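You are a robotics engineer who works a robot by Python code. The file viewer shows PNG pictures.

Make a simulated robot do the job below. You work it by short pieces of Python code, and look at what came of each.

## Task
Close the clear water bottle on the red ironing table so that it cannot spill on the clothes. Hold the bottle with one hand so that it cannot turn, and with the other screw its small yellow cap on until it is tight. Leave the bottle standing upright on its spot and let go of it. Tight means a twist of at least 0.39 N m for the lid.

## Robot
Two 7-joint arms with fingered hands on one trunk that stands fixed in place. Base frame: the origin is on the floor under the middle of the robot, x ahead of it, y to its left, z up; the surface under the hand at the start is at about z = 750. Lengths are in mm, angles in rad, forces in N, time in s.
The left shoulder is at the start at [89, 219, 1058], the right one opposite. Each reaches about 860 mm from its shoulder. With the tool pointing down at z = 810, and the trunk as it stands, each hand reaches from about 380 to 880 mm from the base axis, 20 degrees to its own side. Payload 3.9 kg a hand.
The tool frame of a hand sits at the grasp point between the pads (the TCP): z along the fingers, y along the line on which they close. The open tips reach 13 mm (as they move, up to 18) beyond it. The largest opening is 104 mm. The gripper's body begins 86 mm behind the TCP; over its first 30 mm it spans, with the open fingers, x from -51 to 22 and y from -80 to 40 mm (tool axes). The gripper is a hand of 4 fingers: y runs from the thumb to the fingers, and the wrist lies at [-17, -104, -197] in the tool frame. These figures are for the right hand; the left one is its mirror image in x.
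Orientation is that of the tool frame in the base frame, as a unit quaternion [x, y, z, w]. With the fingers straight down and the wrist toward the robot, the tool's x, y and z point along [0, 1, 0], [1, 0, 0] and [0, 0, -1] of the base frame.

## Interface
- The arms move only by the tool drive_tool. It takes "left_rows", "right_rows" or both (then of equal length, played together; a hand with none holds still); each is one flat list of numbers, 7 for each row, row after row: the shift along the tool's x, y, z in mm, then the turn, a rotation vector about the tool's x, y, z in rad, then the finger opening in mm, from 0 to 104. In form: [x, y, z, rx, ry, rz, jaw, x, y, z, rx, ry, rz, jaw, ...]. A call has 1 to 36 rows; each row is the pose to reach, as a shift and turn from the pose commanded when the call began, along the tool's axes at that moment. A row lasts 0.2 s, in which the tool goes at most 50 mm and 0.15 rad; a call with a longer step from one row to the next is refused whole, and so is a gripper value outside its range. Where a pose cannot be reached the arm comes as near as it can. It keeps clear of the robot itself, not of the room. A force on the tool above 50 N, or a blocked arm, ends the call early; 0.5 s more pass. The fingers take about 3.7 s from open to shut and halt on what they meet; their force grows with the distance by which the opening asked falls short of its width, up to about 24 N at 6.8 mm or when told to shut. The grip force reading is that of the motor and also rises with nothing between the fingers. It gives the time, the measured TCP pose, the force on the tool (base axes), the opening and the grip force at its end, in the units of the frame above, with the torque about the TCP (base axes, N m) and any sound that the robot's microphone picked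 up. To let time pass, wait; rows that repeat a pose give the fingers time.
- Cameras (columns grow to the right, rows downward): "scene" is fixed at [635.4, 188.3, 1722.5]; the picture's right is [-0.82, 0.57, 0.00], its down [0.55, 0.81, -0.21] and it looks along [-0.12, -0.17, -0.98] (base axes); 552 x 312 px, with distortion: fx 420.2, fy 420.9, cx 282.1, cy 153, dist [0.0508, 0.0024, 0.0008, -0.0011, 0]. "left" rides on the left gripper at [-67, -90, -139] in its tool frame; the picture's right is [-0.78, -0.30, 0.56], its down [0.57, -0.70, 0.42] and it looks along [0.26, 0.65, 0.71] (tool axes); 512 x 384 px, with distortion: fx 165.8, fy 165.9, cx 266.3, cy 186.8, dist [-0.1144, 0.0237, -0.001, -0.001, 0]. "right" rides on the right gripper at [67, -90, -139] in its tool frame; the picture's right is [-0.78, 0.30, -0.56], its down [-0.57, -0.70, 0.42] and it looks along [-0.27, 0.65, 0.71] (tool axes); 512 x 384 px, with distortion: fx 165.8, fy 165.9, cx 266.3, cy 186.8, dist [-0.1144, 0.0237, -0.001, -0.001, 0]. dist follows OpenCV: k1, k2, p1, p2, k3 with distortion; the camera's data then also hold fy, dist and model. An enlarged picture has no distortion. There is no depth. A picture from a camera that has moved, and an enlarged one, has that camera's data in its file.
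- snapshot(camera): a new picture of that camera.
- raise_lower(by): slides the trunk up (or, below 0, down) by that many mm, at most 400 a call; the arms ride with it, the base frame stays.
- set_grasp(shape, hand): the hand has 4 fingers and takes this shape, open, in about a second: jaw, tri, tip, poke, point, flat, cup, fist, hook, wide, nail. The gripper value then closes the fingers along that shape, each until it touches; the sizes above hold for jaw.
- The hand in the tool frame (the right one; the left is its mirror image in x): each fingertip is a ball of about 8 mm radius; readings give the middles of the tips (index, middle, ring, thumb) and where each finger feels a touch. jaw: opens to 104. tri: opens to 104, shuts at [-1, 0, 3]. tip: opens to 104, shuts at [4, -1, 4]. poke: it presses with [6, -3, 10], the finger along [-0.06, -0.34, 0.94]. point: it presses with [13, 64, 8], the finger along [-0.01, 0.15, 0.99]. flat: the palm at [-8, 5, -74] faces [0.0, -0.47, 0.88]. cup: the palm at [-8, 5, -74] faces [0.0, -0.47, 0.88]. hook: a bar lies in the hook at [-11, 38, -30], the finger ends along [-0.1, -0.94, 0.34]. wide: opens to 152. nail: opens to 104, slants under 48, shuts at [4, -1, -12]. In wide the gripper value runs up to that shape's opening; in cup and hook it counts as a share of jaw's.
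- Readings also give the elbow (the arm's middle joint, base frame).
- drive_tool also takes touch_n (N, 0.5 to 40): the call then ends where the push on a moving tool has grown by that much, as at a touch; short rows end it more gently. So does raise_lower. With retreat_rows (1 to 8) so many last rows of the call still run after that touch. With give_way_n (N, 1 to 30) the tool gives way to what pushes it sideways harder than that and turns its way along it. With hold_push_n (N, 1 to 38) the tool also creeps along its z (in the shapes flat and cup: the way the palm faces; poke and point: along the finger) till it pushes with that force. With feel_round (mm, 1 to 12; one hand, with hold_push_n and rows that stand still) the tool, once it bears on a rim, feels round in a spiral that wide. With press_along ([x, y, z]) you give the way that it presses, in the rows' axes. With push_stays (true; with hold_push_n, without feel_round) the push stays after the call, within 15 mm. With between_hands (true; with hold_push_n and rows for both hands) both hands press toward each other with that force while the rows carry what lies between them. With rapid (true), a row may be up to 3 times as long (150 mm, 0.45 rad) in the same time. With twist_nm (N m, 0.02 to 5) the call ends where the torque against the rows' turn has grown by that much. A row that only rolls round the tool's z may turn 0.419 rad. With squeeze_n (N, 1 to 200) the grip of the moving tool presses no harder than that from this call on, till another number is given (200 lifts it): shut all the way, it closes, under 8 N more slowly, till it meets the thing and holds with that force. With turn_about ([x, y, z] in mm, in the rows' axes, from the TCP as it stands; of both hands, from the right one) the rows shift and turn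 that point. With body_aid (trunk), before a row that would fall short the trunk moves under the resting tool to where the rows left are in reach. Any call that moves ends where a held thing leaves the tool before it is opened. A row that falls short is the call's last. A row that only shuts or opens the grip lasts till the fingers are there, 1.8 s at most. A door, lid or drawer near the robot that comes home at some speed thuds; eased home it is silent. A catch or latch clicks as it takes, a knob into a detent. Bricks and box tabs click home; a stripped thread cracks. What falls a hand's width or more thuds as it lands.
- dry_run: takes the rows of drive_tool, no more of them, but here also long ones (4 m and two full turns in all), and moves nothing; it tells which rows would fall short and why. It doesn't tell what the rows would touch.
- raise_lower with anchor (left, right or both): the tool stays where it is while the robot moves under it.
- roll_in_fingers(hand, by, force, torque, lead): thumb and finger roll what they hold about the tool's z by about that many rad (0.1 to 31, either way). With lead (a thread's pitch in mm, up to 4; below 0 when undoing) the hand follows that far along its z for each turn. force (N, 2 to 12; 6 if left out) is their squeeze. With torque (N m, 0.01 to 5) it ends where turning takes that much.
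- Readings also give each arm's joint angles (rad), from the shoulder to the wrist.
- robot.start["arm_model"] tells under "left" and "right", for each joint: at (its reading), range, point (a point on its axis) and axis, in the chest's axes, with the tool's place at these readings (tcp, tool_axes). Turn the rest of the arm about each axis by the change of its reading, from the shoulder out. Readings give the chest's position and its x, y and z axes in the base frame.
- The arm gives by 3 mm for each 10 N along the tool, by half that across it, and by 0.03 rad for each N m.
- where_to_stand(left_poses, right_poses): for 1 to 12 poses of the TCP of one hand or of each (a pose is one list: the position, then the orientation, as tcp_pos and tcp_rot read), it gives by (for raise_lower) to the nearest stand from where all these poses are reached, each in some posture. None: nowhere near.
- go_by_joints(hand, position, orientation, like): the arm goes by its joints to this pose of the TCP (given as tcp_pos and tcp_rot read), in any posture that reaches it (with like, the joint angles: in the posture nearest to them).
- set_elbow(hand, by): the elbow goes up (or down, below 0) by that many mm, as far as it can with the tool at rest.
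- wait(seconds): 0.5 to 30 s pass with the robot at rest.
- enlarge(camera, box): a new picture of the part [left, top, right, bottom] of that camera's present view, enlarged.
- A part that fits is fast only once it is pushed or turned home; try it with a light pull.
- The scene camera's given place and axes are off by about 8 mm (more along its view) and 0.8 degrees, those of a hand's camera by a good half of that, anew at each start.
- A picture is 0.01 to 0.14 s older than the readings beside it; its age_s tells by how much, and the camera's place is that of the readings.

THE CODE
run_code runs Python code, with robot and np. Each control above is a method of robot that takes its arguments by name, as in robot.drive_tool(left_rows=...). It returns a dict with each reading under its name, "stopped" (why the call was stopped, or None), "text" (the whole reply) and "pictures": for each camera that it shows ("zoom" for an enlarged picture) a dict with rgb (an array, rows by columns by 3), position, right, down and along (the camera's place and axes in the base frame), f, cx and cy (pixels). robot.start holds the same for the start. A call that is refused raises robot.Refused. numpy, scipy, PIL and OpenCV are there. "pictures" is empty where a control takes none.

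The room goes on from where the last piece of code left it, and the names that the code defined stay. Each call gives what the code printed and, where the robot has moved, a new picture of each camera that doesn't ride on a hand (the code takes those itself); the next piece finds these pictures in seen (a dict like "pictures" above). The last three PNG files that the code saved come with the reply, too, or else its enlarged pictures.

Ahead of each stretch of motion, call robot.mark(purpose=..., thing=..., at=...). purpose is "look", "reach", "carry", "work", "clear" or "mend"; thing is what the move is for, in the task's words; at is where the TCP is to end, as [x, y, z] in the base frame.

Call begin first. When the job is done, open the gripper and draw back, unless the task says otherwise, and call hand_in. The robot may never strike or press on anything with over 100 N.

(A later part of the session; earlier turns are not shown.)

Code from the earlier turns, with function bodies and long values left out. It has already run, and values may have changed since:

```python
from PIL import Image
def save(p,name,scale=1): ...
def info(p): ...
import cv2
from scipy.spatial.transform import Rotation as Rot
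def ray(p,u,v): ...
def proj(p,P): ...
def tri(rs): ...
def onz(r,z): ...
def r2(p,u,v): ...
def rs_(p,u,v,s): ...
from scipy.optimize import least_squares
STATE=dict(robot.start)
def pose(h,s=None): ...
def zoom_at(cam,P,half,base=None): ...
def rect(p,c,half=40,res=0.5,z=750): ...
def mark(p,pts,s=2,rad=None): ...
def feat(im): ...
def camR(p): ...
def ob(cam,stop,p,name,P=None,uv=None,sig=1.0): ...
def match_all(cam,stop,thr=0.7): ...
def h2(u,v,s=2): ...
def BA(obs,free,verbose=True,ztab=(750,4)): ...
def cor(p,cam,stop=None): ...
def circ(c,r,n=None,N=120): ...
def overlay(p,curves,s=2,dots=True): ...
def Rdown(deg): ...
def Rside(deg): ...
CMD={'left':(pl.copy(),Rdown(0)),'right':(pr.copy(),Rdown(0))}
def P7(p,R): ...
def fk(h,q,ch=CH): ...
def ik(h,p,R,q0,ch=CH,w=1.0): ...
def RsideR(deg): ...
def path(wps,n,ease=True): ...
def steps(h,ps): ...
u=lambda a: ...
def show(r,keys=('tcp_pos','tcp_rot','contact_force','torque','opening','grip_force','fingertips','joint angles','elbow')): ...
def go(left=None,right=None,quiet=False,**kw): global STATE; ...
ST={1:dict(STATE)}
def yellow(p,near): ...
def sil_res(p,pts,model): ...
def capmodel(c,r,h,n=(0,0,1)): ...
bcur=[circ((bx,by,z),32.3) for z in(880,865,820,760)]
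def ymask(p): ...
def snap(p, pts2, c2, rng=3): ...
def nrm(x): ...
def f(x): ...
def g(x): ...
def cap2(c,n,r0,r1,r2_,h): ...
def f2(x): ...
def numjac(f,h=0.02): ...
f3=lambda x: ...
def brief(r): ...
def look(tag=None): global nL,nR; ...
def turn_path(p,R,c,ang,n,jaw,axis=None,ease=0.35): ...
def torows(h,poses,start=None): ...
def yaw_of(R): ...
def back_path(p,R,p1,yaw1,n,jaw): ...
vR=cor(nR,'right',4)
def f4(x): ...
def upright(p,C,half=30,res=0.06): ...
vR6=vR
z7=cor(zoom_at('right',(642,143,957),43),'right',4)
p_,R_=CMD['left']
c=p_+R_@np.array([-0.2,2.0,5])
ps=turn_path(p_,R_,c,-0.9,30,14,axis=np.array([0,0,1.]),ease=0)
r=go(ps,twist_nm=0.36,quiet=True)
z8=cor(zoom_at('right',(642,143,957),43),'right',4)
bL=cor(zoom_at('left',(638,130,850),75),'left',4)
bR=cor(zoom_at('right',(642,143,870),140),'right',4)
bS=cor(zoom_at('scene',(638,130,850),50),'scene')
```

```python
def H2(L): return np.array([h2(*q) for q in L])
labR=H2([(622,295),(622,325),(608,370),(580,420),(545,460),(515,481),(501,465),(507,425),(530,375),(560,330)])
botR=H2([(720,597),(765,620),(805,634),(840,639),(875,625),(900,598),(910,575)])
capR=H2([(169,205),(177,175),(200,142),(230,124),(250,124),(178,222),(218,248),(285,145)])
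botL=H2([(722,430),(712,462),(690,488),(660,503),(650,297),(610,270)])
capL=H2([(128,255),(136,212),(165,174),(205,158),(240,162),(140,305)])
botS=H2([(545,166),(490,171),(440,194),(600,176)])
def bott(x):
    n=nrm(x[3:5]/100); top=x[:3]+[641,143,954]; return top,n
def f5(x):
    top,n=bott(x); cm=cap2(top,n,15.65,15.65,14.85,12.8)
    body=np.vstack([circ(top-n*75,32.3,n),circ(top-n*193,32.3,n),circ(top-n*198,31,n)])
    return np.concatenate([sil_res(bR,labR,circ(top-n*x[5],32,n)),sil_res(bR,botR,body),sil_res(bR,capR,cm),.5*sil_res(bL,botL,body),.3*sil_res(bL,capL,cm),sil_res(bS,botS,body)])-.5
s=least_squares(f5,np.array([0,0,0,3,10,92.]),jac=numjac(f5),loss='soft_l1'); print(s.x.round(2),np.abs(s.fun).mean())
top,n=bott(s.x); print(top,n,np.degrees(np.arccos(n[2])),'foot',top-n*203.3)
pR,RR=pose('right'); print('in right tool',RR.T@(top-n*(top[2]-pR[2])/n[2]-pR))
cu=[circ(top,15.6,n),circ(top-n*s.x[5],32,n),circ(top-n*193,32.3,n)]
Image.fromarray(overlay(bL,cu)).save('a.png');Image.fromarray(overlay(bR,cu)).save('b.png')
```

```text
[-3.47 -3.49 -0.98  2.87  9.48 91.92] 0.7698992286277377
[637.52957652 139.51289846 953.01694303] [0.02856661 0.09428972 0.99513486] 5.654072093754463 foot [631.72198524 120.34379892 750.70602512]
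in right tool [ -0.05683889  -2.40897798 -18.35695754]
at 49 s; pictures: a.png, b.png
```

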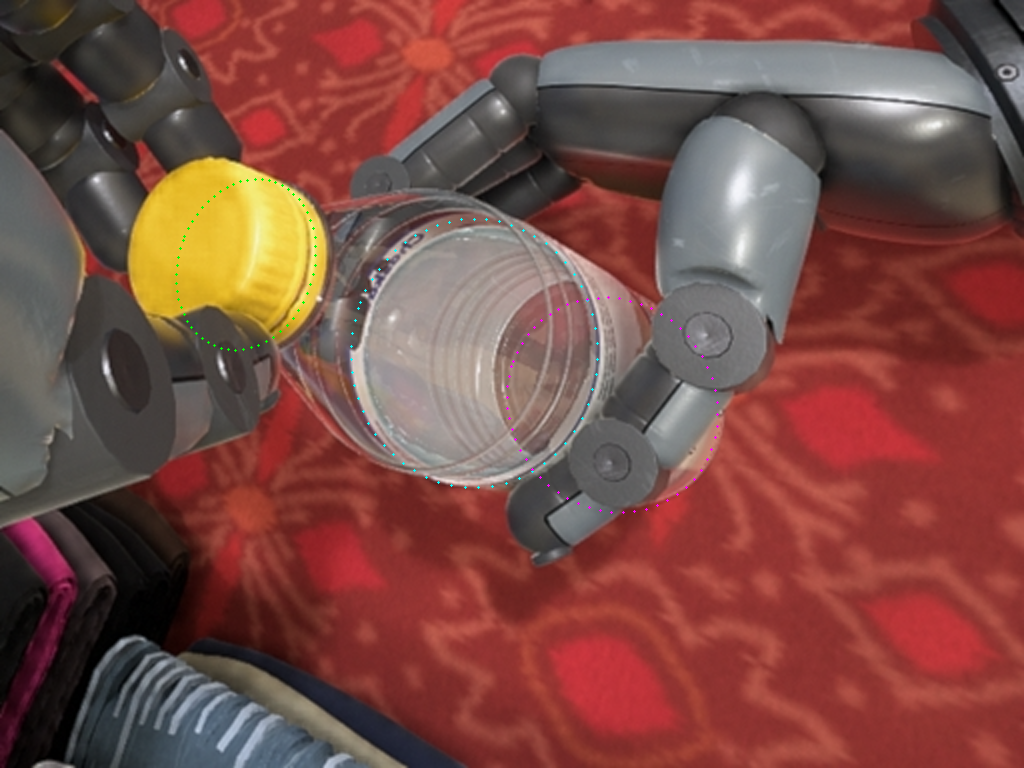

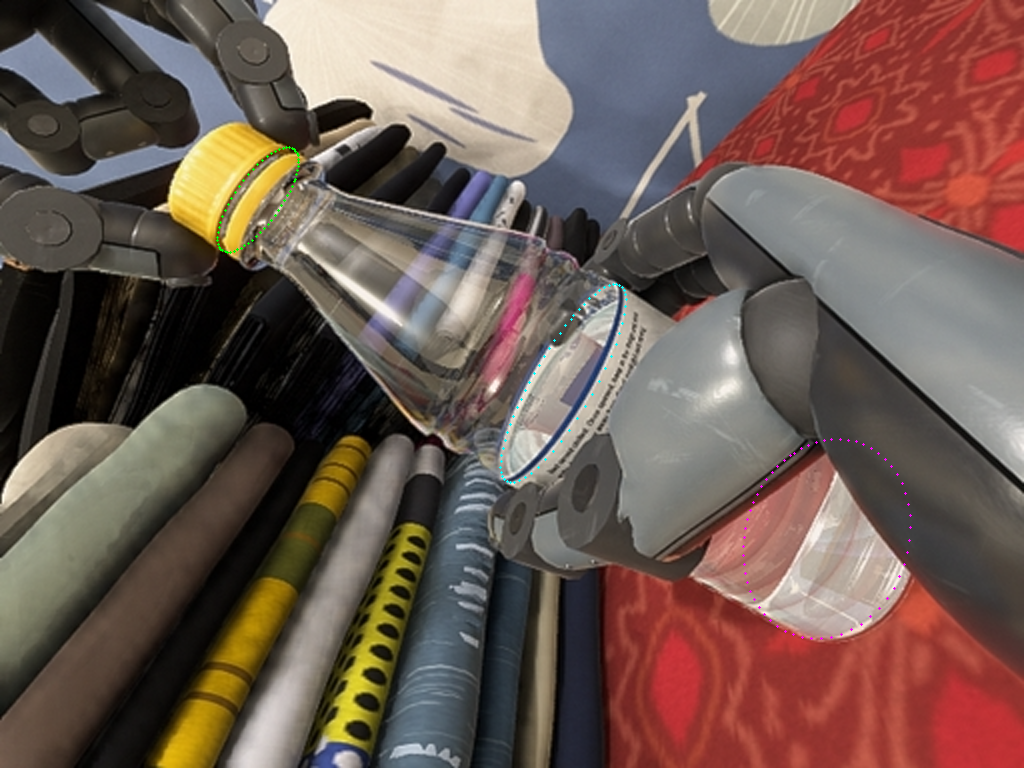

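```python
robot.mark(purpose='mend',thing='clear water bottle',at=[640,143,972])
CMD['right']=pose('right'); pR,RR=CMD['right']
r=go(right=[(pR,RR,88)],quiet=True); brief(r)
p_,R_=CMD['left']
ps=path([(p_,R_,14),(p_+[0,0,5.5],Rot.from_rotvec([0,0,0.06]).as_matrix()@R_,14),(np.array([639.0,143.5,972.5]),Rdown(1),14)],11)
r=go(ps+[ps[-1]],quiet=True); brief(r)
def bigl():
    global bL,bR,bS
    bL=cor(zoom_at('left',(638,135,850),75),'left',4); bR=cor(zoom_at('right',(642,143,870),140),'right',4)
    Image.fromarray(overlay(bL,bcur)).save('a.png');Image.fromarray(overlay(bR,bcur)).save('b.png')
bigl()
```

```text
STOP None 51.5
left tcp_pos=[638.2, 146.5, 966.2] tcp_rot=[0.912, 0.41, 0.004, 0.004] contact_force=[0.3, -0.9, 0.4] mean force=[0.62, -1.29, 0.6] torque=[-0.09, -0.07, -0.03] opening=22.6 grip_force=17.0
    [[-8.3, 20.2, 2.9], [11.5, 17.5, 2.6], [30.1, -4.2, -63.9], [0.5, -19.9, 1.4]] [[-8.5, 16.2, 3.9], [7.7, 12.4, 2.5], None, [1.1, -14.3, 2.2]]
right tcp_pos=[641.3, 146.9, 848.5] tcp_rot=[0.576, 0.412, 0.573, -0.413] contact_force=[0.1, 0.5, -0.3] mean force=[-0.49, 0.59, 0.27] torque=[0.01, 0.0, 0.0] opening=87.4 grip_force=0.0
    [[12.6, 50.7, 4.2], [-10.6, 51.4, 3.0], [-34.0, 52.1, 0.5], [0.4, -51.5, 2.7]] None
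["right joints allow a turn about the tool's z of: [0.349, -1.745]"]
STOP None 54.1
left tcp_pos=[640.6, 142.4, 971.3] tcp_rot=[0.704, 0.71, -0.001, 0.0] contact_force=[0.0, 0.8, -2.9] mean force=None torque=[0.0, 0.0, 0.02] opening=21.9 grip_force=24.0
    [[-9.0, 22.4, 3.7], [10.9, 17.8, 4.3], [30.1, -4.2, -63.9], [-0.5, -18.3, 1.8]] [[-8.4, 18.3, 2.6], [8.0, 12.9, 2.4], None, [-0.6, -11.5, 2.4]]
right tcp_pos=[641.7, 147.0, 848.1] tcp_rot=[0.576, 0.412, 0.573, -0.413] contact_force=[0.7, -0.5, -0.1] mean force=None torque=[-0.04, 0.0, 0.0] opening=87.4 grip_force=0.2
    [[12.6, 50.7, 4.2], [-10.6, 51.4, 3.0], [-34.0, 52.1, 0.5], [0.4, -51.5, 2.7]] None
["left joints allow a turn about the tool's z of: [2.269, -2.094]"]
at 55 s; pictures: scene, a.png, b.png
```

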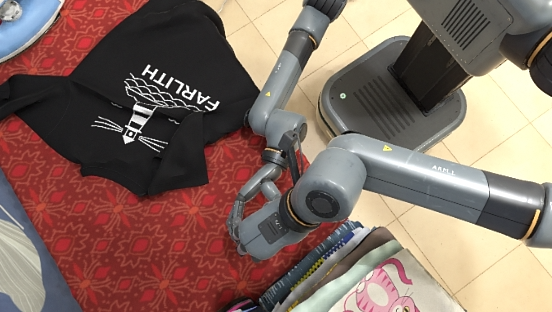

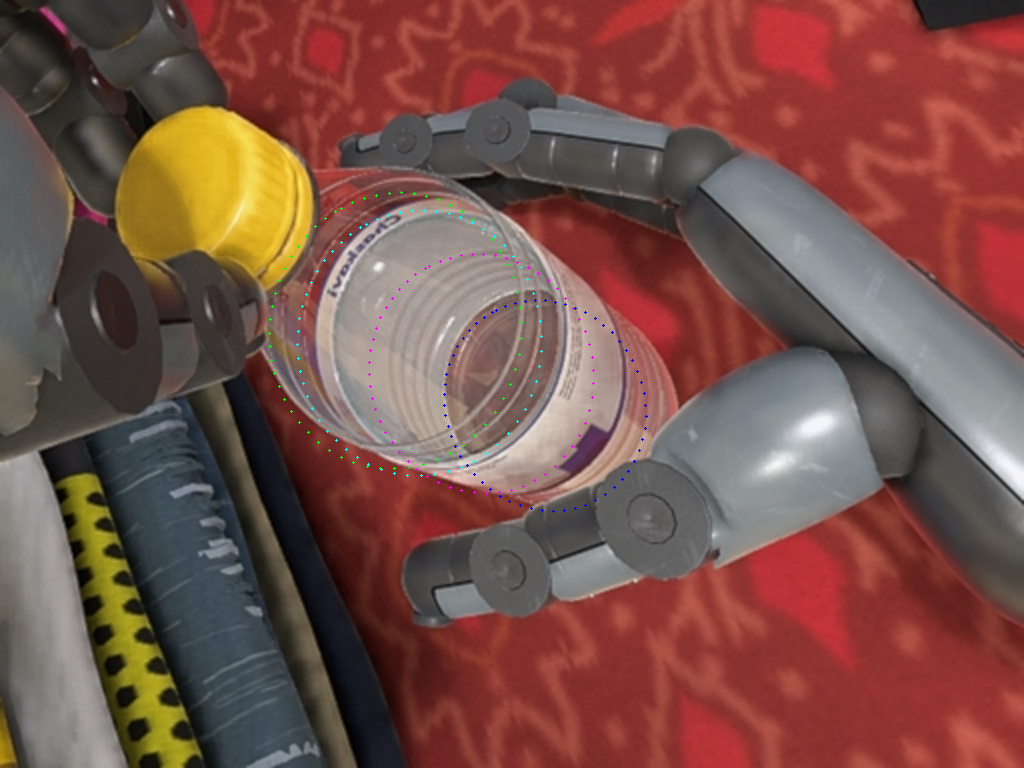

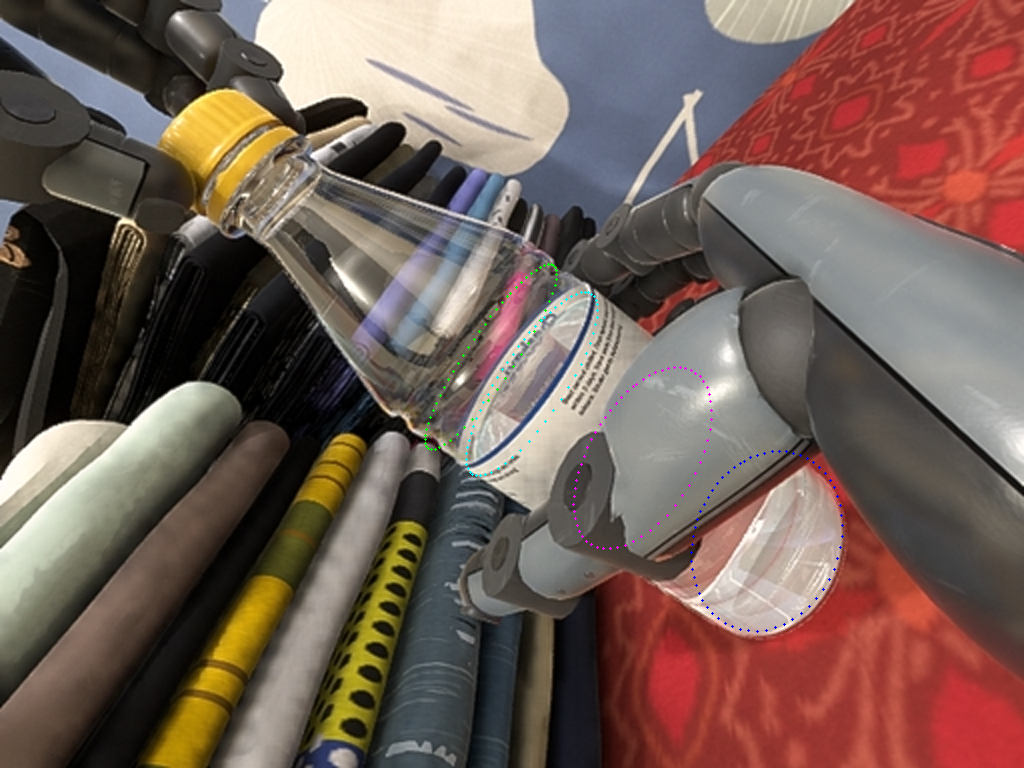

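```python
labR=H2([(594,298),(590,330),(570,375),(535,420),(500,455),(475,468),(467,450),(478,410),(505,362),(545,315)])
botR=H2([(680,600),(715,622),(755,636),(790,630),(820,602),(840,560),(843,515),(830,475)])
capR=H2([(158,150),(170,125),(195,102),(222,89),(240,90),(272,112)])
botL=H2([(677,400),(670,372),(650,340),(620,310),(580,275)])
capL=H2([(116,205),(123,165),(152,124),(195,107),(225,108),(130,252)])
def f5(x):
    top,n=bott(x); cm=cap2(top,n,15.65,15.65,14.85,12.8)
    body=np.vstack([circ(top-n*75,32.3,n),circ(top-n*193,32.3,n),circ(top-n*198,31,n)])
    return np.concatenate([sil_res(bR,labR,circ(top-n*x[5],32,n)),sil_res(bR,botR,body),sil_res(bR,capR,cm),.5*sil_res(bL,botL,body),.3*sil_res(bL,capL,cm)])-.5
s=least_squares(f5,np.array([0,0,0,1,1,92.]),jac=numjac(f5),loss='soft_l1'); print(s.x.round(2),np.abs(s.fun).mean())
top,n=bott(s.x); print(top,n,np.degrees(np.arccos(n[2])),'foot',top-n*203.3)
def toolmap(p,st,xh,res=0.2):
    pR,RR=pose('right',st); ys=np.arange(-90,90,res); zs=np.arange(30,-130,-res); Y,Z=np.meshgrid(ys,zs)
    uv=proj(p,pR+np.stack([np.full(Y.size,xh),Y.ravel(),Z.ravel()],1)@RR.T).astype(np.float32)
    im=cv2.remap(p['rgb'],uv[:,0].reshape(Y.shape),uv[:,1].reshape(Y.shape),cv2.INTER_CUBIC)
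    for y in range(-80,81,20):
        for z_ in range(20,-121,-20): cv2.circle(im,(int((y+90)/res),int((30-z_)/res)),2,(0,255,0) if (y or z_) else (255,255,0),-1)
    cv2.circle(im,(int(90/res),int(70/res)),int(32/res),(0,255,255),1)
    return im
Image.fromarray(toolmap(bS,ST[8],6)).save('a.png')
bS2=cor(zoom_at('scene',(625,100,850),55),'scene'); Image.fromarray(toolmap(bS2,STATE,6)).save('b.png')
Image.fromarray(toolmap(bL,STATE,6)).save('c.png')
```

```text
[ 2.83e+00 -3.98e+00  6.66e+00  3.90e+00  4.00e-02  9.36e+01] 1.0934527119280453
[643.83249864 139.01509641 960.65562258] [3.90025278e-02 4.30130194e-04 9.99239019e-01] 2.2353831805821307 foot [635.90328473 138.92765094 757.51032995]
at 55 s; pictures: a.png, b.png, c.png
```

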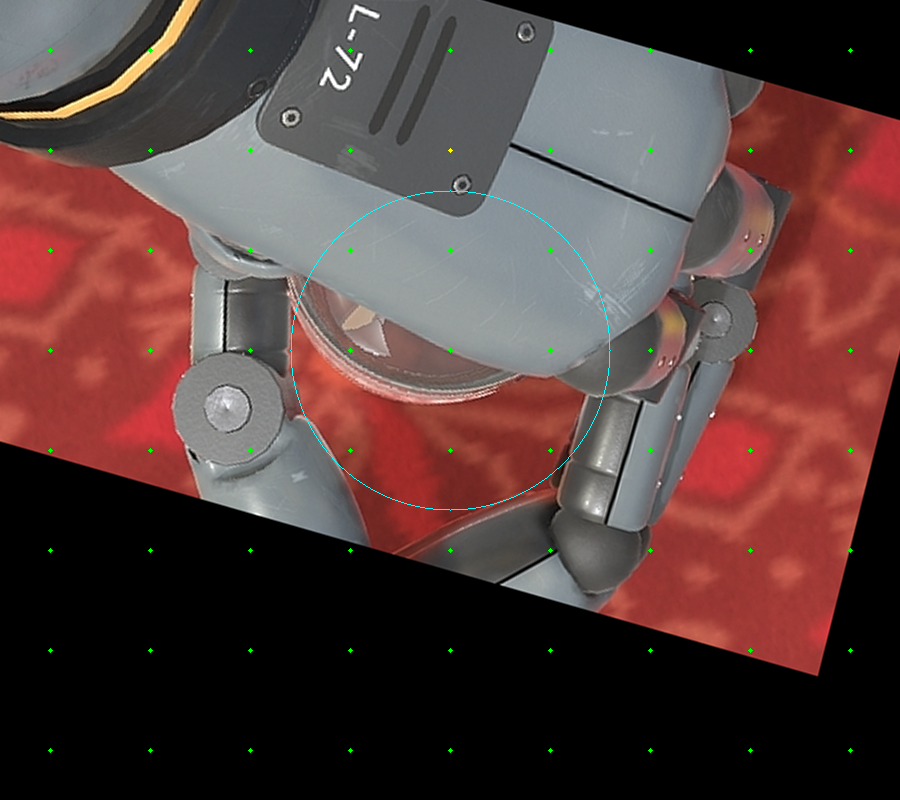

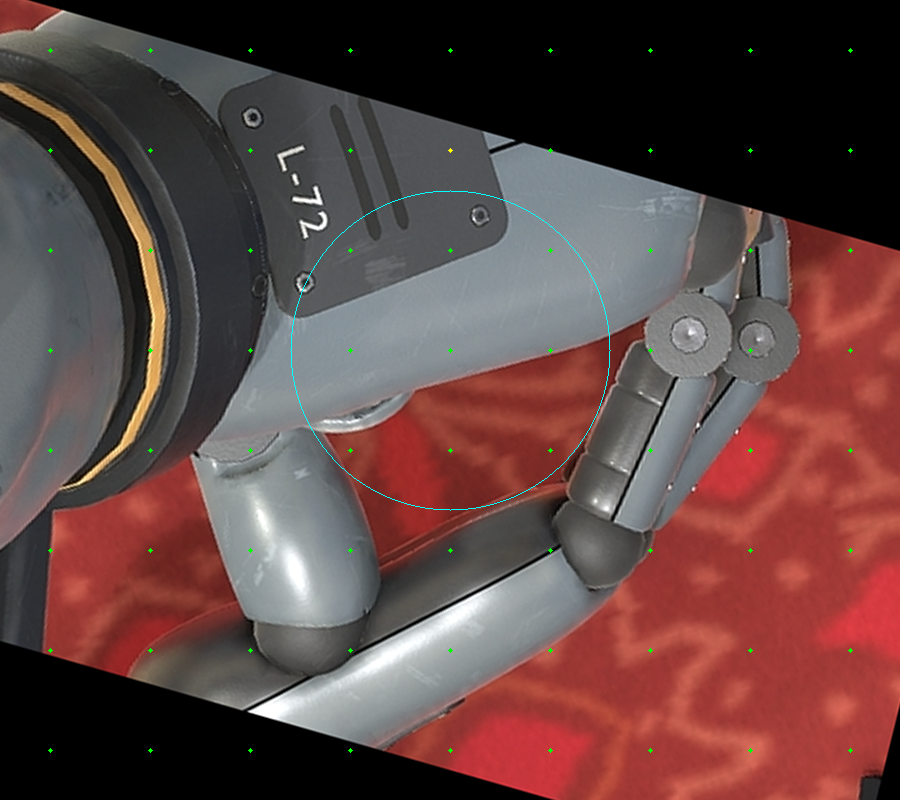

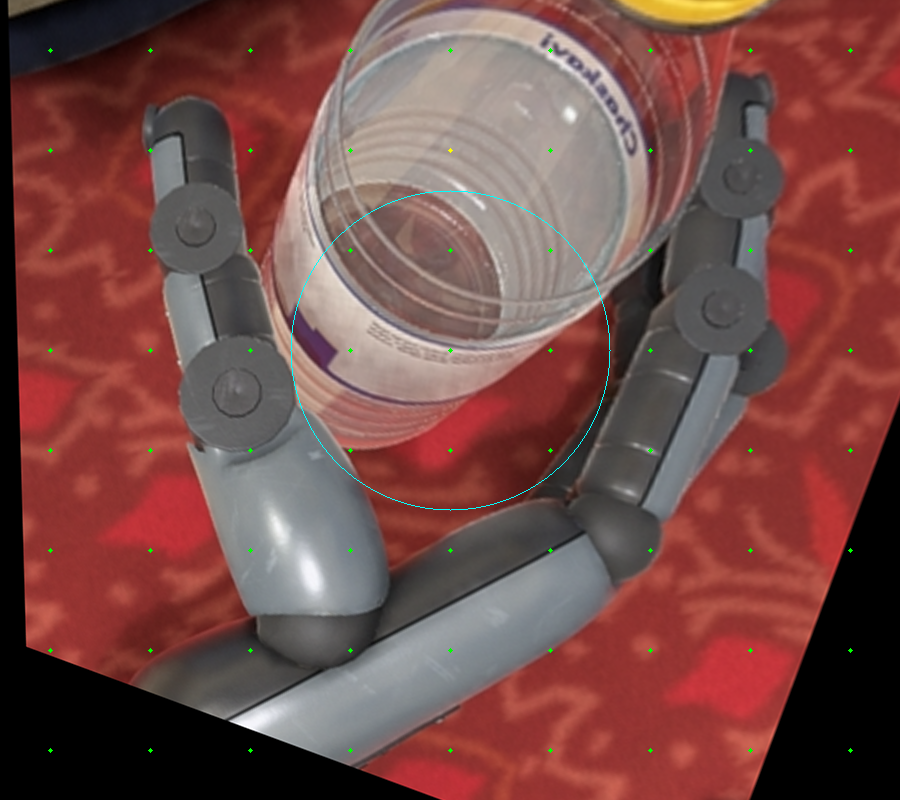

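```python
p_,R_=pose('left'); CMD['left']=(p_,R_)
dR=Rot.from_rotvec(np.cross(n,[0,0,1.])*1.1).as_matrix()
R1c=dR@R_; p1=np.array([641.6,143.0,top[2]-3])+dR@(p_-top)
ps=path([(p_,R_,14),(p1,R1c,14)],4)+[(p1-[0,0,d],R1c,14) for d in(1.2,2.2,3,3.7,4.4,5.1,5.8)]
robot.mark(purpose='mend',thing='clear water bottle',at=[float(v) for v in (p1-[0,0,4]).round()])
r=go(ps,touch_n=3.5,quiet=True); brief(r); bigl()
```

```text
STOP None 57.7
left tcp_pos=[636.4, 145.8, 964.4] tcp_rot=[0.705, 0.709, 0.013, 0.017] contact_force=[-0.1, -0.1, -1.7] mean force=None torque=[-0.03, 0.0, 0.02] opening=21.9 grip_force=23.8
    [[-9.0, 22.4, 3.7], [10.9, 17.8, 4.3], [30.1, -4.2, -63.9], [-0.5, -18.3, 1.8]] [[-7.5, 17.6, 2.8], [7.7, 13.5, 2.8], None, [-1.2, -12.7, 2.0]]
right tcp_pos=[641.4, 147.0, 848.4] tcp_rot=[0.576, 0.412, 0.573, -0.413] contact_force=[-0.4, 0.0, 1.0] mean force=None torque=[-0.01, 0.03, -0.01] opening=87.4 grip_force=0.0
    [[12.6, 50.7, 4.2], [-10.6, 51.4, 3.0], [-34.0, 52.1, 0.5], [0.4, -51.5, 2.7]] None
["left joints allow a turn about the tool's z of: [2.443, -2.269]"]
at 58 s; pictures: scene, a.png, b.png
```

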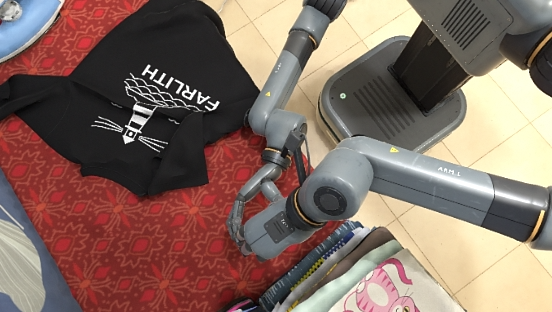

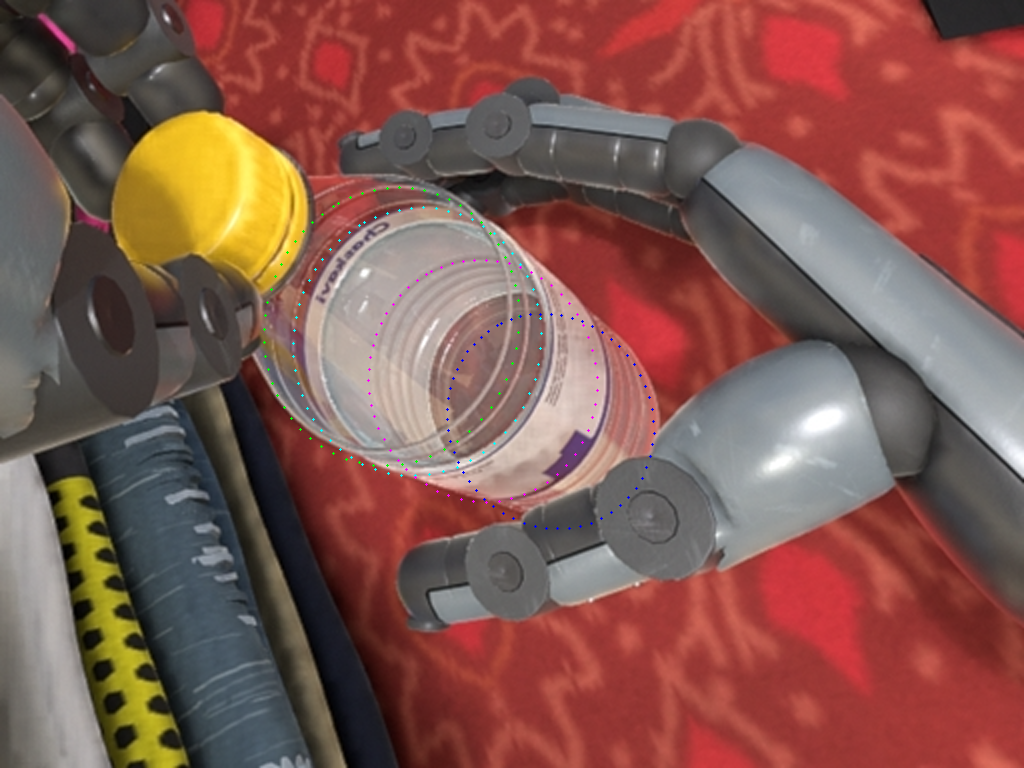

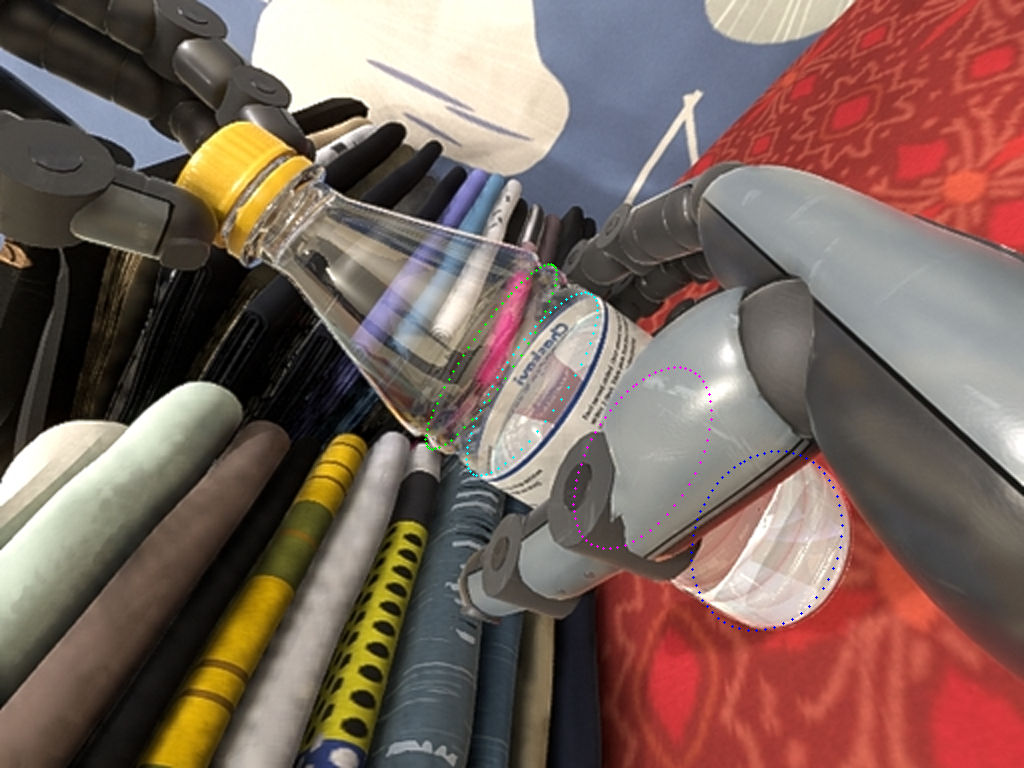

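```python
pR,RR=pose('right'); CMD['right']=(pR,RR)
Bc=np.array([640.5,142.0,851])
p0,R0c=CMD['left']
RP=path([(pR,RR,88),(Bc+30*u(72),RsideR(72),82)],4)
LP=path([(p0,R0c,14),(p0-[0,0,1.3],R0c,14)],4)
robot.mark(purpose='mend',thing='clear water bottle',at=[float(v) for v in (Bc+38*u(72)).round()])
r=go(LP,RP,quiet=True); brief(r)
r=go(right=[(Bc+d*u(72),RsideR(72),82) for d in np.arange(31.5,41.1,1.05)],touch_n=1.5,quiet=True); brief(r)
bigl(); Image.fromarray(toolmap(bL,STATE,6)).save('c.png')
```

```text
STOP None 59.0
left tcp_pos=[636.7, 145.9, 964.1] tcp_rot=[0.705, 0.709, 0.013, 0.017] contact_force=[-0.6, 0.3, -0.2] mean force=None torque=[0.05, -0.06, -0.01] opening=21.9 grip_force=23.7
    [[-9.0, 22.4, 3.7], [10.9, 17.8, 4.3], [30.1, -4.2, -63.9], [-0.5, -18.3, 1.8]] [[-7.8, 18.5, 2.8], [8.5, 13.3, 3.6], None, [-1.3, -12.0, 2.0]]
right tcp_pos=[650.7, 169.6, 853.9] tcp_rot=[0.569, 0.419, 0.571, -0.419] contact_force=[1.2, 0.3, -0.4] mean force=None torque=[0.03, -0.01, 0.0] opening=82.2 grip_force=0.0
    [[11.1, 48.2, 4.2], [-11.9, 49.5, 4.1], [-33.8, 48.2, 0.1], [0.6, -49.7, 3.1]] None
["left joints allow a turn about the tool's z of: [2.443, -2.269]", "right joints allow a turn about the tool's z of: [0.349, -1.571]"]
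STOP None 61.2
left tcp_pos=[636.1, 146.8, 964.5] tcp_rot=[0.705, 0.709, 0.013, 0.017] contact_force=[1.3, -0.1, 1.5] mean force=None torque=[0.02, 0.0, 0.0] opening=22.4 grip_force=23.6
    [[-9.0, 22.4, 3.7], [10.9, 17.8, 4.3], [30.1, -4.2, -63.9], [-0.5, -18.3, 1.8]] [[-8.1, 18.8, 2.9], [8.1, 12.8, 3.4], None, [-1.8, -11.8, 2.2]]
right tcp_pos=[653.2, 178.2, 854.8] tcp_rot=[0.569, 0.418, 0.57, -0.419] contact_force=[0.0, 0.4, -0.1] mean force=None torque=[0.0, -0.01, -0.02] opening=82.9 grip_force=0.0
    [[11.0, 49.8, 4.1], [-11.9, 49.5, 4.1], [-33.8, 48.2, 0.1], [0.6, -49.7, 3.1]] None
["right joints allow a turn about the tool's z of: [0.175, -1.396]"]
at 61 s; pictures: scene, a.png, b.png, c.png
```

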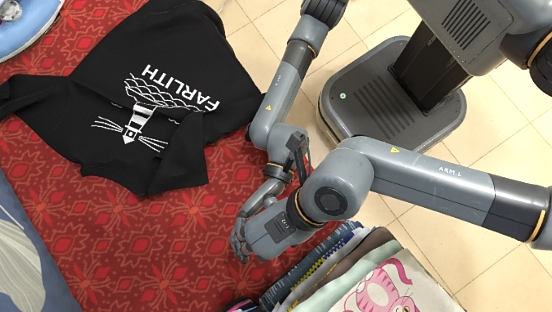

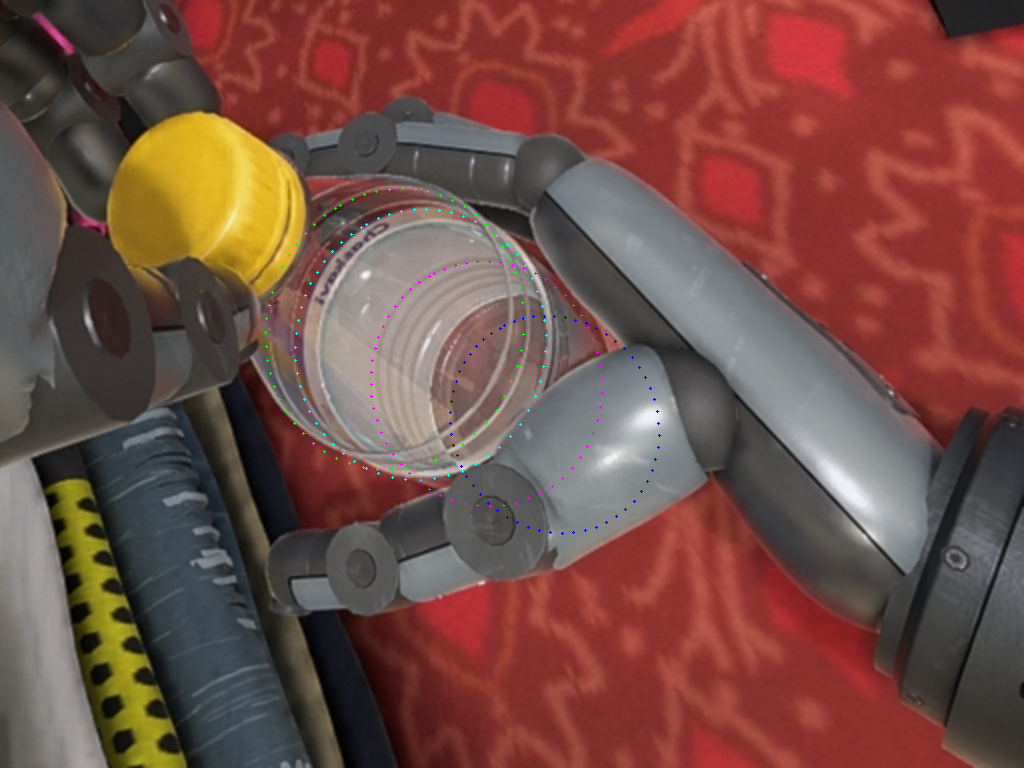

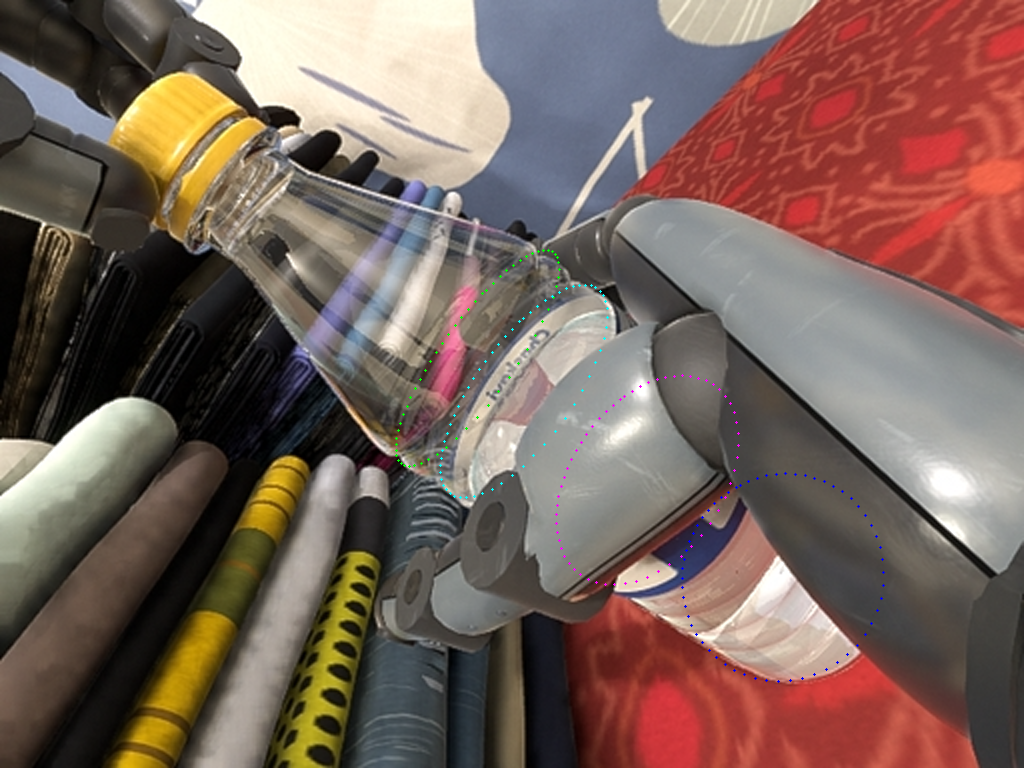

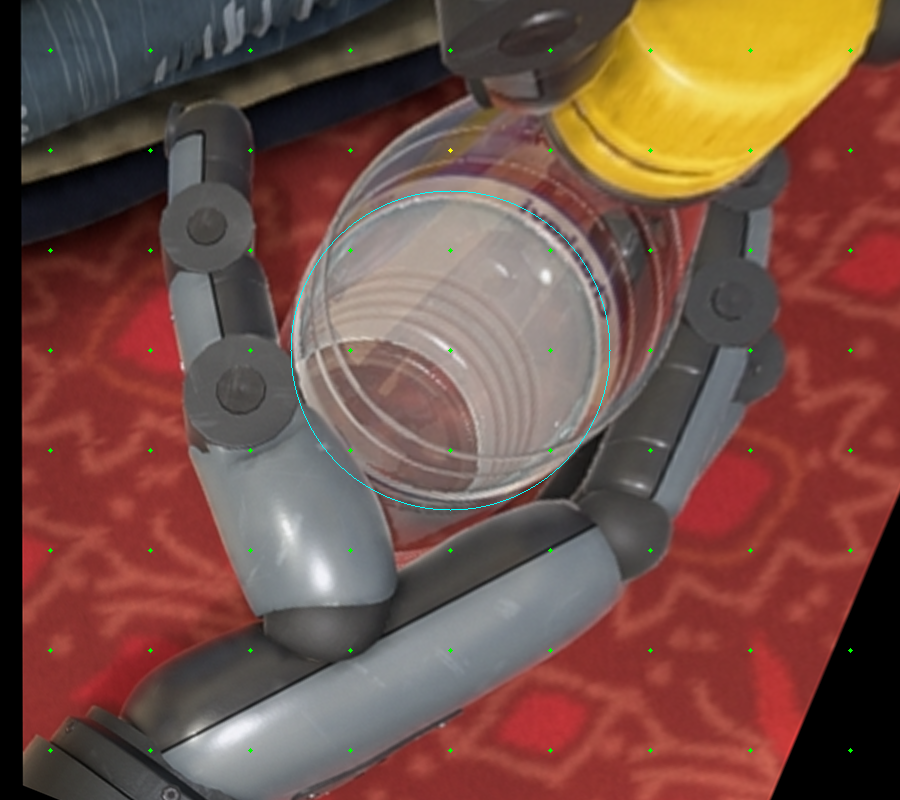

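```python
p0,R0c=CMD['right']
r=go(right=[(p0,R0c,0)]*2,squeeze_n=24,quiet=True); brief(r)
bigl(); Image.fromarray(toolmap(bL,STATE,6)).save('c.png')
```

```text
STOP None 64.7
left tcp_pos=[636.2, 146.8, 964.5] tcp_rot=[0.705, 0.709, 0.013, 0.017] contact_force=[0.7, -1.4, 0.4] mean force=[0.54, -0.31, 0.52] torque=[-0.04, 0.01, -0.01] opening=22.5 grip_force=23.6
    [[-9.0, 22.4, 3.7], [10.9, 17.8, 4.3], [30.1, -4.2, -63.9], [-0.5, -18.3, 1.8]] [[-7.7, 18.5, 2.8], [8.2, 13.4, 3.5], None, [-1.8, -12.9, 1.6]]
right tcp_pos=[654.5, 179.2, 854.4] tcp_rot=[0.57, 0.417, 0.572, -0.418] contact_force=[-0.9, 2.1, -0.2] mean force=[-0.21, 0.13, 0.05] torque=[-0.04, -0.1, -0.09] opening=27.7 grip_force=24.2
    [[8.9, 18.5, 1.9], [-11.8, 6.4, 1.7], [-30.5, 13.5, -1.8], [0.5, -24.6, 1.2]] [[11.5, 27.0, -46.7], [-10.8, 23.4, -19.1], [-33.8, 27.7, -51.4], [0.5, -29.3, -28.9]]
["right joints allow a turn about the tool's z of: [0.175, -1.396]"]
at 65 s; pictures: scene, a.png, b.png, c.png
```

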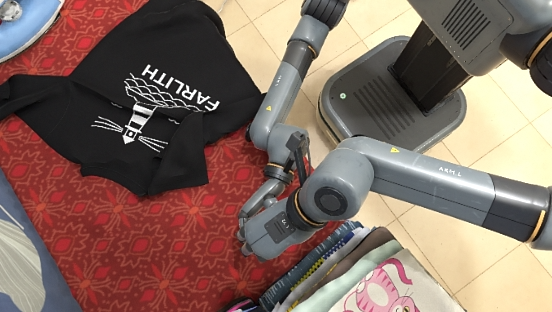

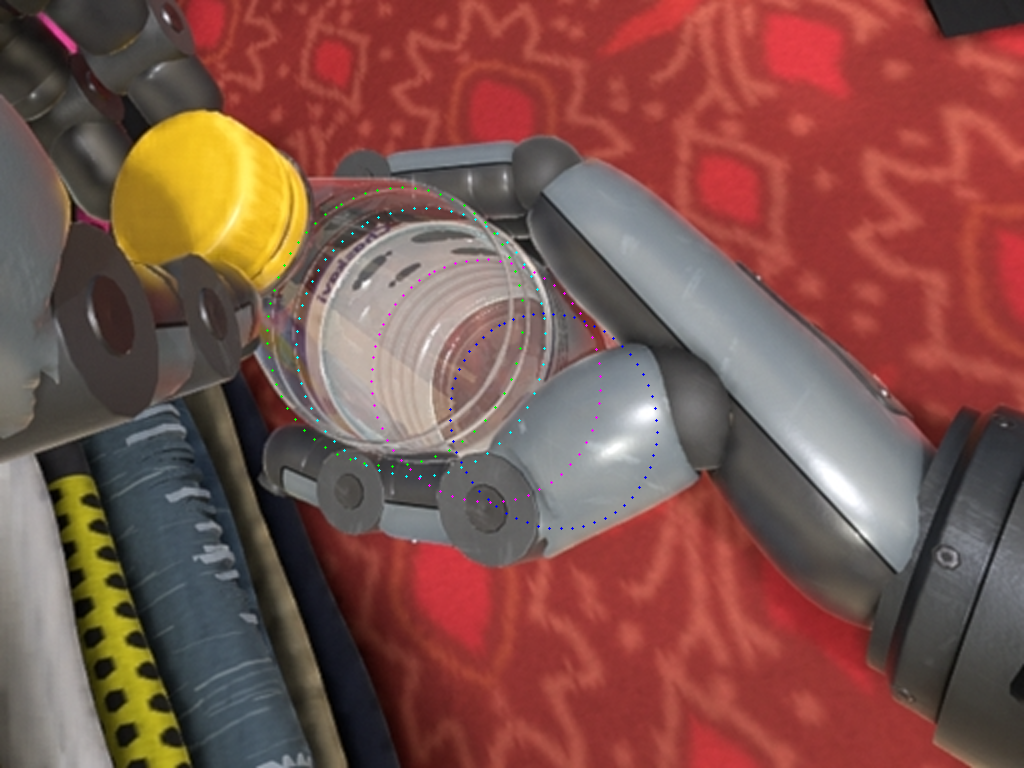

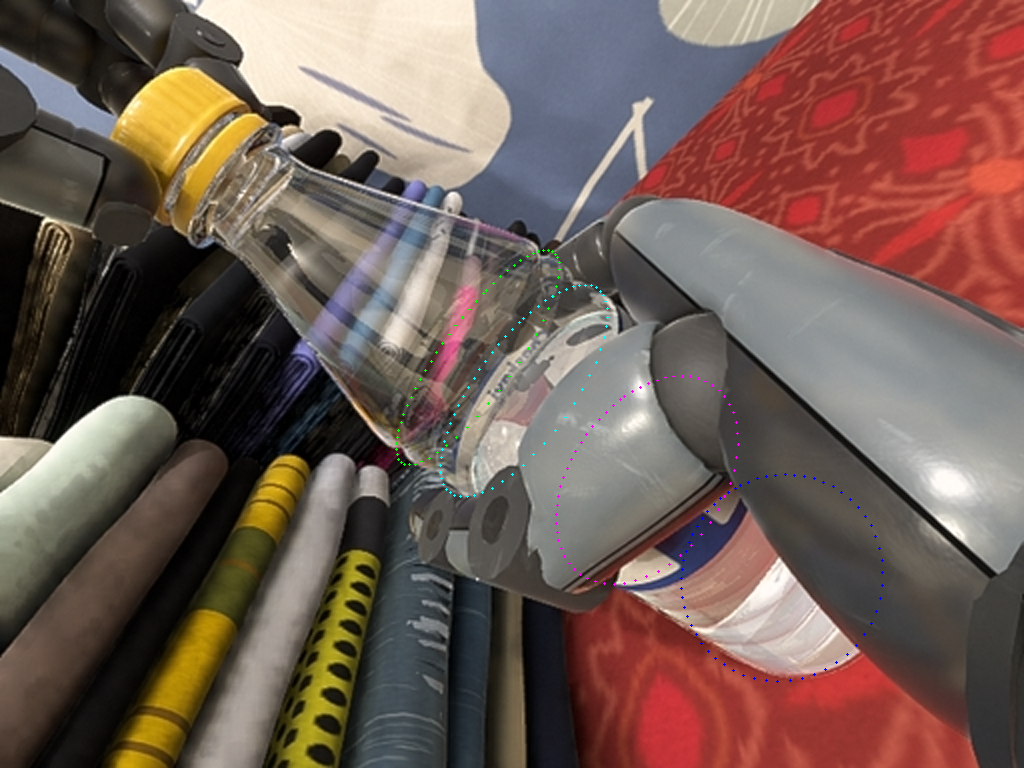

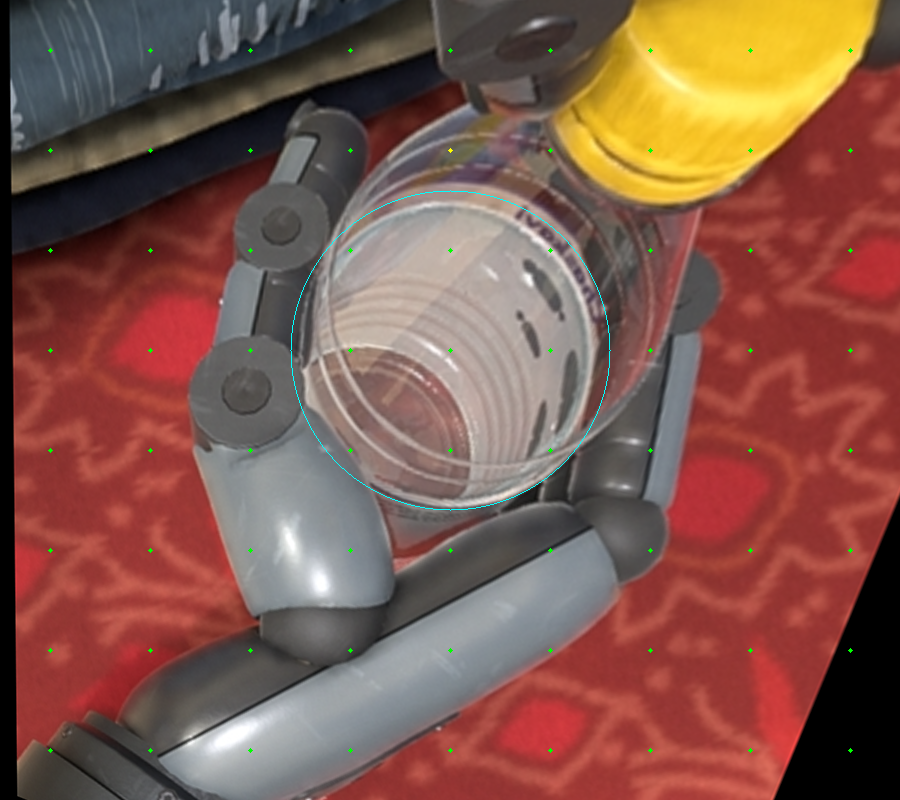

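```python
def neck(name):
    z=cor(zoom_at('right',(642,143,957),52),'right',4); im=upright(z,(641.5,143.5,957)); Image.fromarray(im).save(name); return im
n0=neck('a.png')
CMD['left']=pose('left'); p_,R_=CMD['left']
c=p_+R_@np.array([-0.2,2.3,5])
ps=turn_path(p_,R_,c,-0.42,12,0,axis=np.array([0,0,1.]),ease=0)
robot.mark(purpose='work',thing='small yellow cap',at=[float(v) for v in ps[-1][0].round()])
r=go(ps,twist_nm=0.5,squeeze_n=200,quiet=True); brief(r); print(yaw_of(R_),yaw_of(pose('left')[1]))
n1=neck('b.png')
bR=zoom_at('right',(642,143,870),140); Image.fromarray(overlay(cor(bR,'right',4),bcur)).save('c.png')
```

```text
STOP None 68.8
left tcp_pos=[638.2, 148.0, 963.6] tcp_rot=[0.834, 0.551, 0.009, 0.019] contact_force=[4.5, 0.0, 1.2] mean force=None torque=[-0.05, -0.14, 0.31] opening=21.3 grip_force=23.8
    [[-9.3, 23.6, 4.4], [10.3, 13.7, 2.5], [30.1, -4.2, -63.9], [1.3, -15.7, 2.6]] [[-7.6, 19.3, 4.1], [6.6, 11.0, 3.5], None, [-1.5, -11.3, 1.5]]
right tcp_pos=[654.4, 177.5, 853.3] tcp_rot=[0.571, 0.413, 0.576, -0.414] contact_force=[-5.1, -0.4, 3.2] mean force=None torque=[-0.06, -0.16, -0.48] opening=27.7 grip_force=24.3
    [[7.4, 17.5, 2.7], [-11.8, 6.4, 1.7], [-31.1, 12.3, -0.8], [-0.4, -25.4, 0.6]] [[10.5, 26.8, -48.3], [-11.4, 26.8, -41.5], [-34.2, 26.9, -51.4], [1.6, -29.2, -28.8]]
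["left joints allow a turn about the tool's z of: [1.92, -2.793]"]
0.33118578841538093 -23.089718142455318
at 69 s; pictures: scene, a.png, b.png, c.png
```

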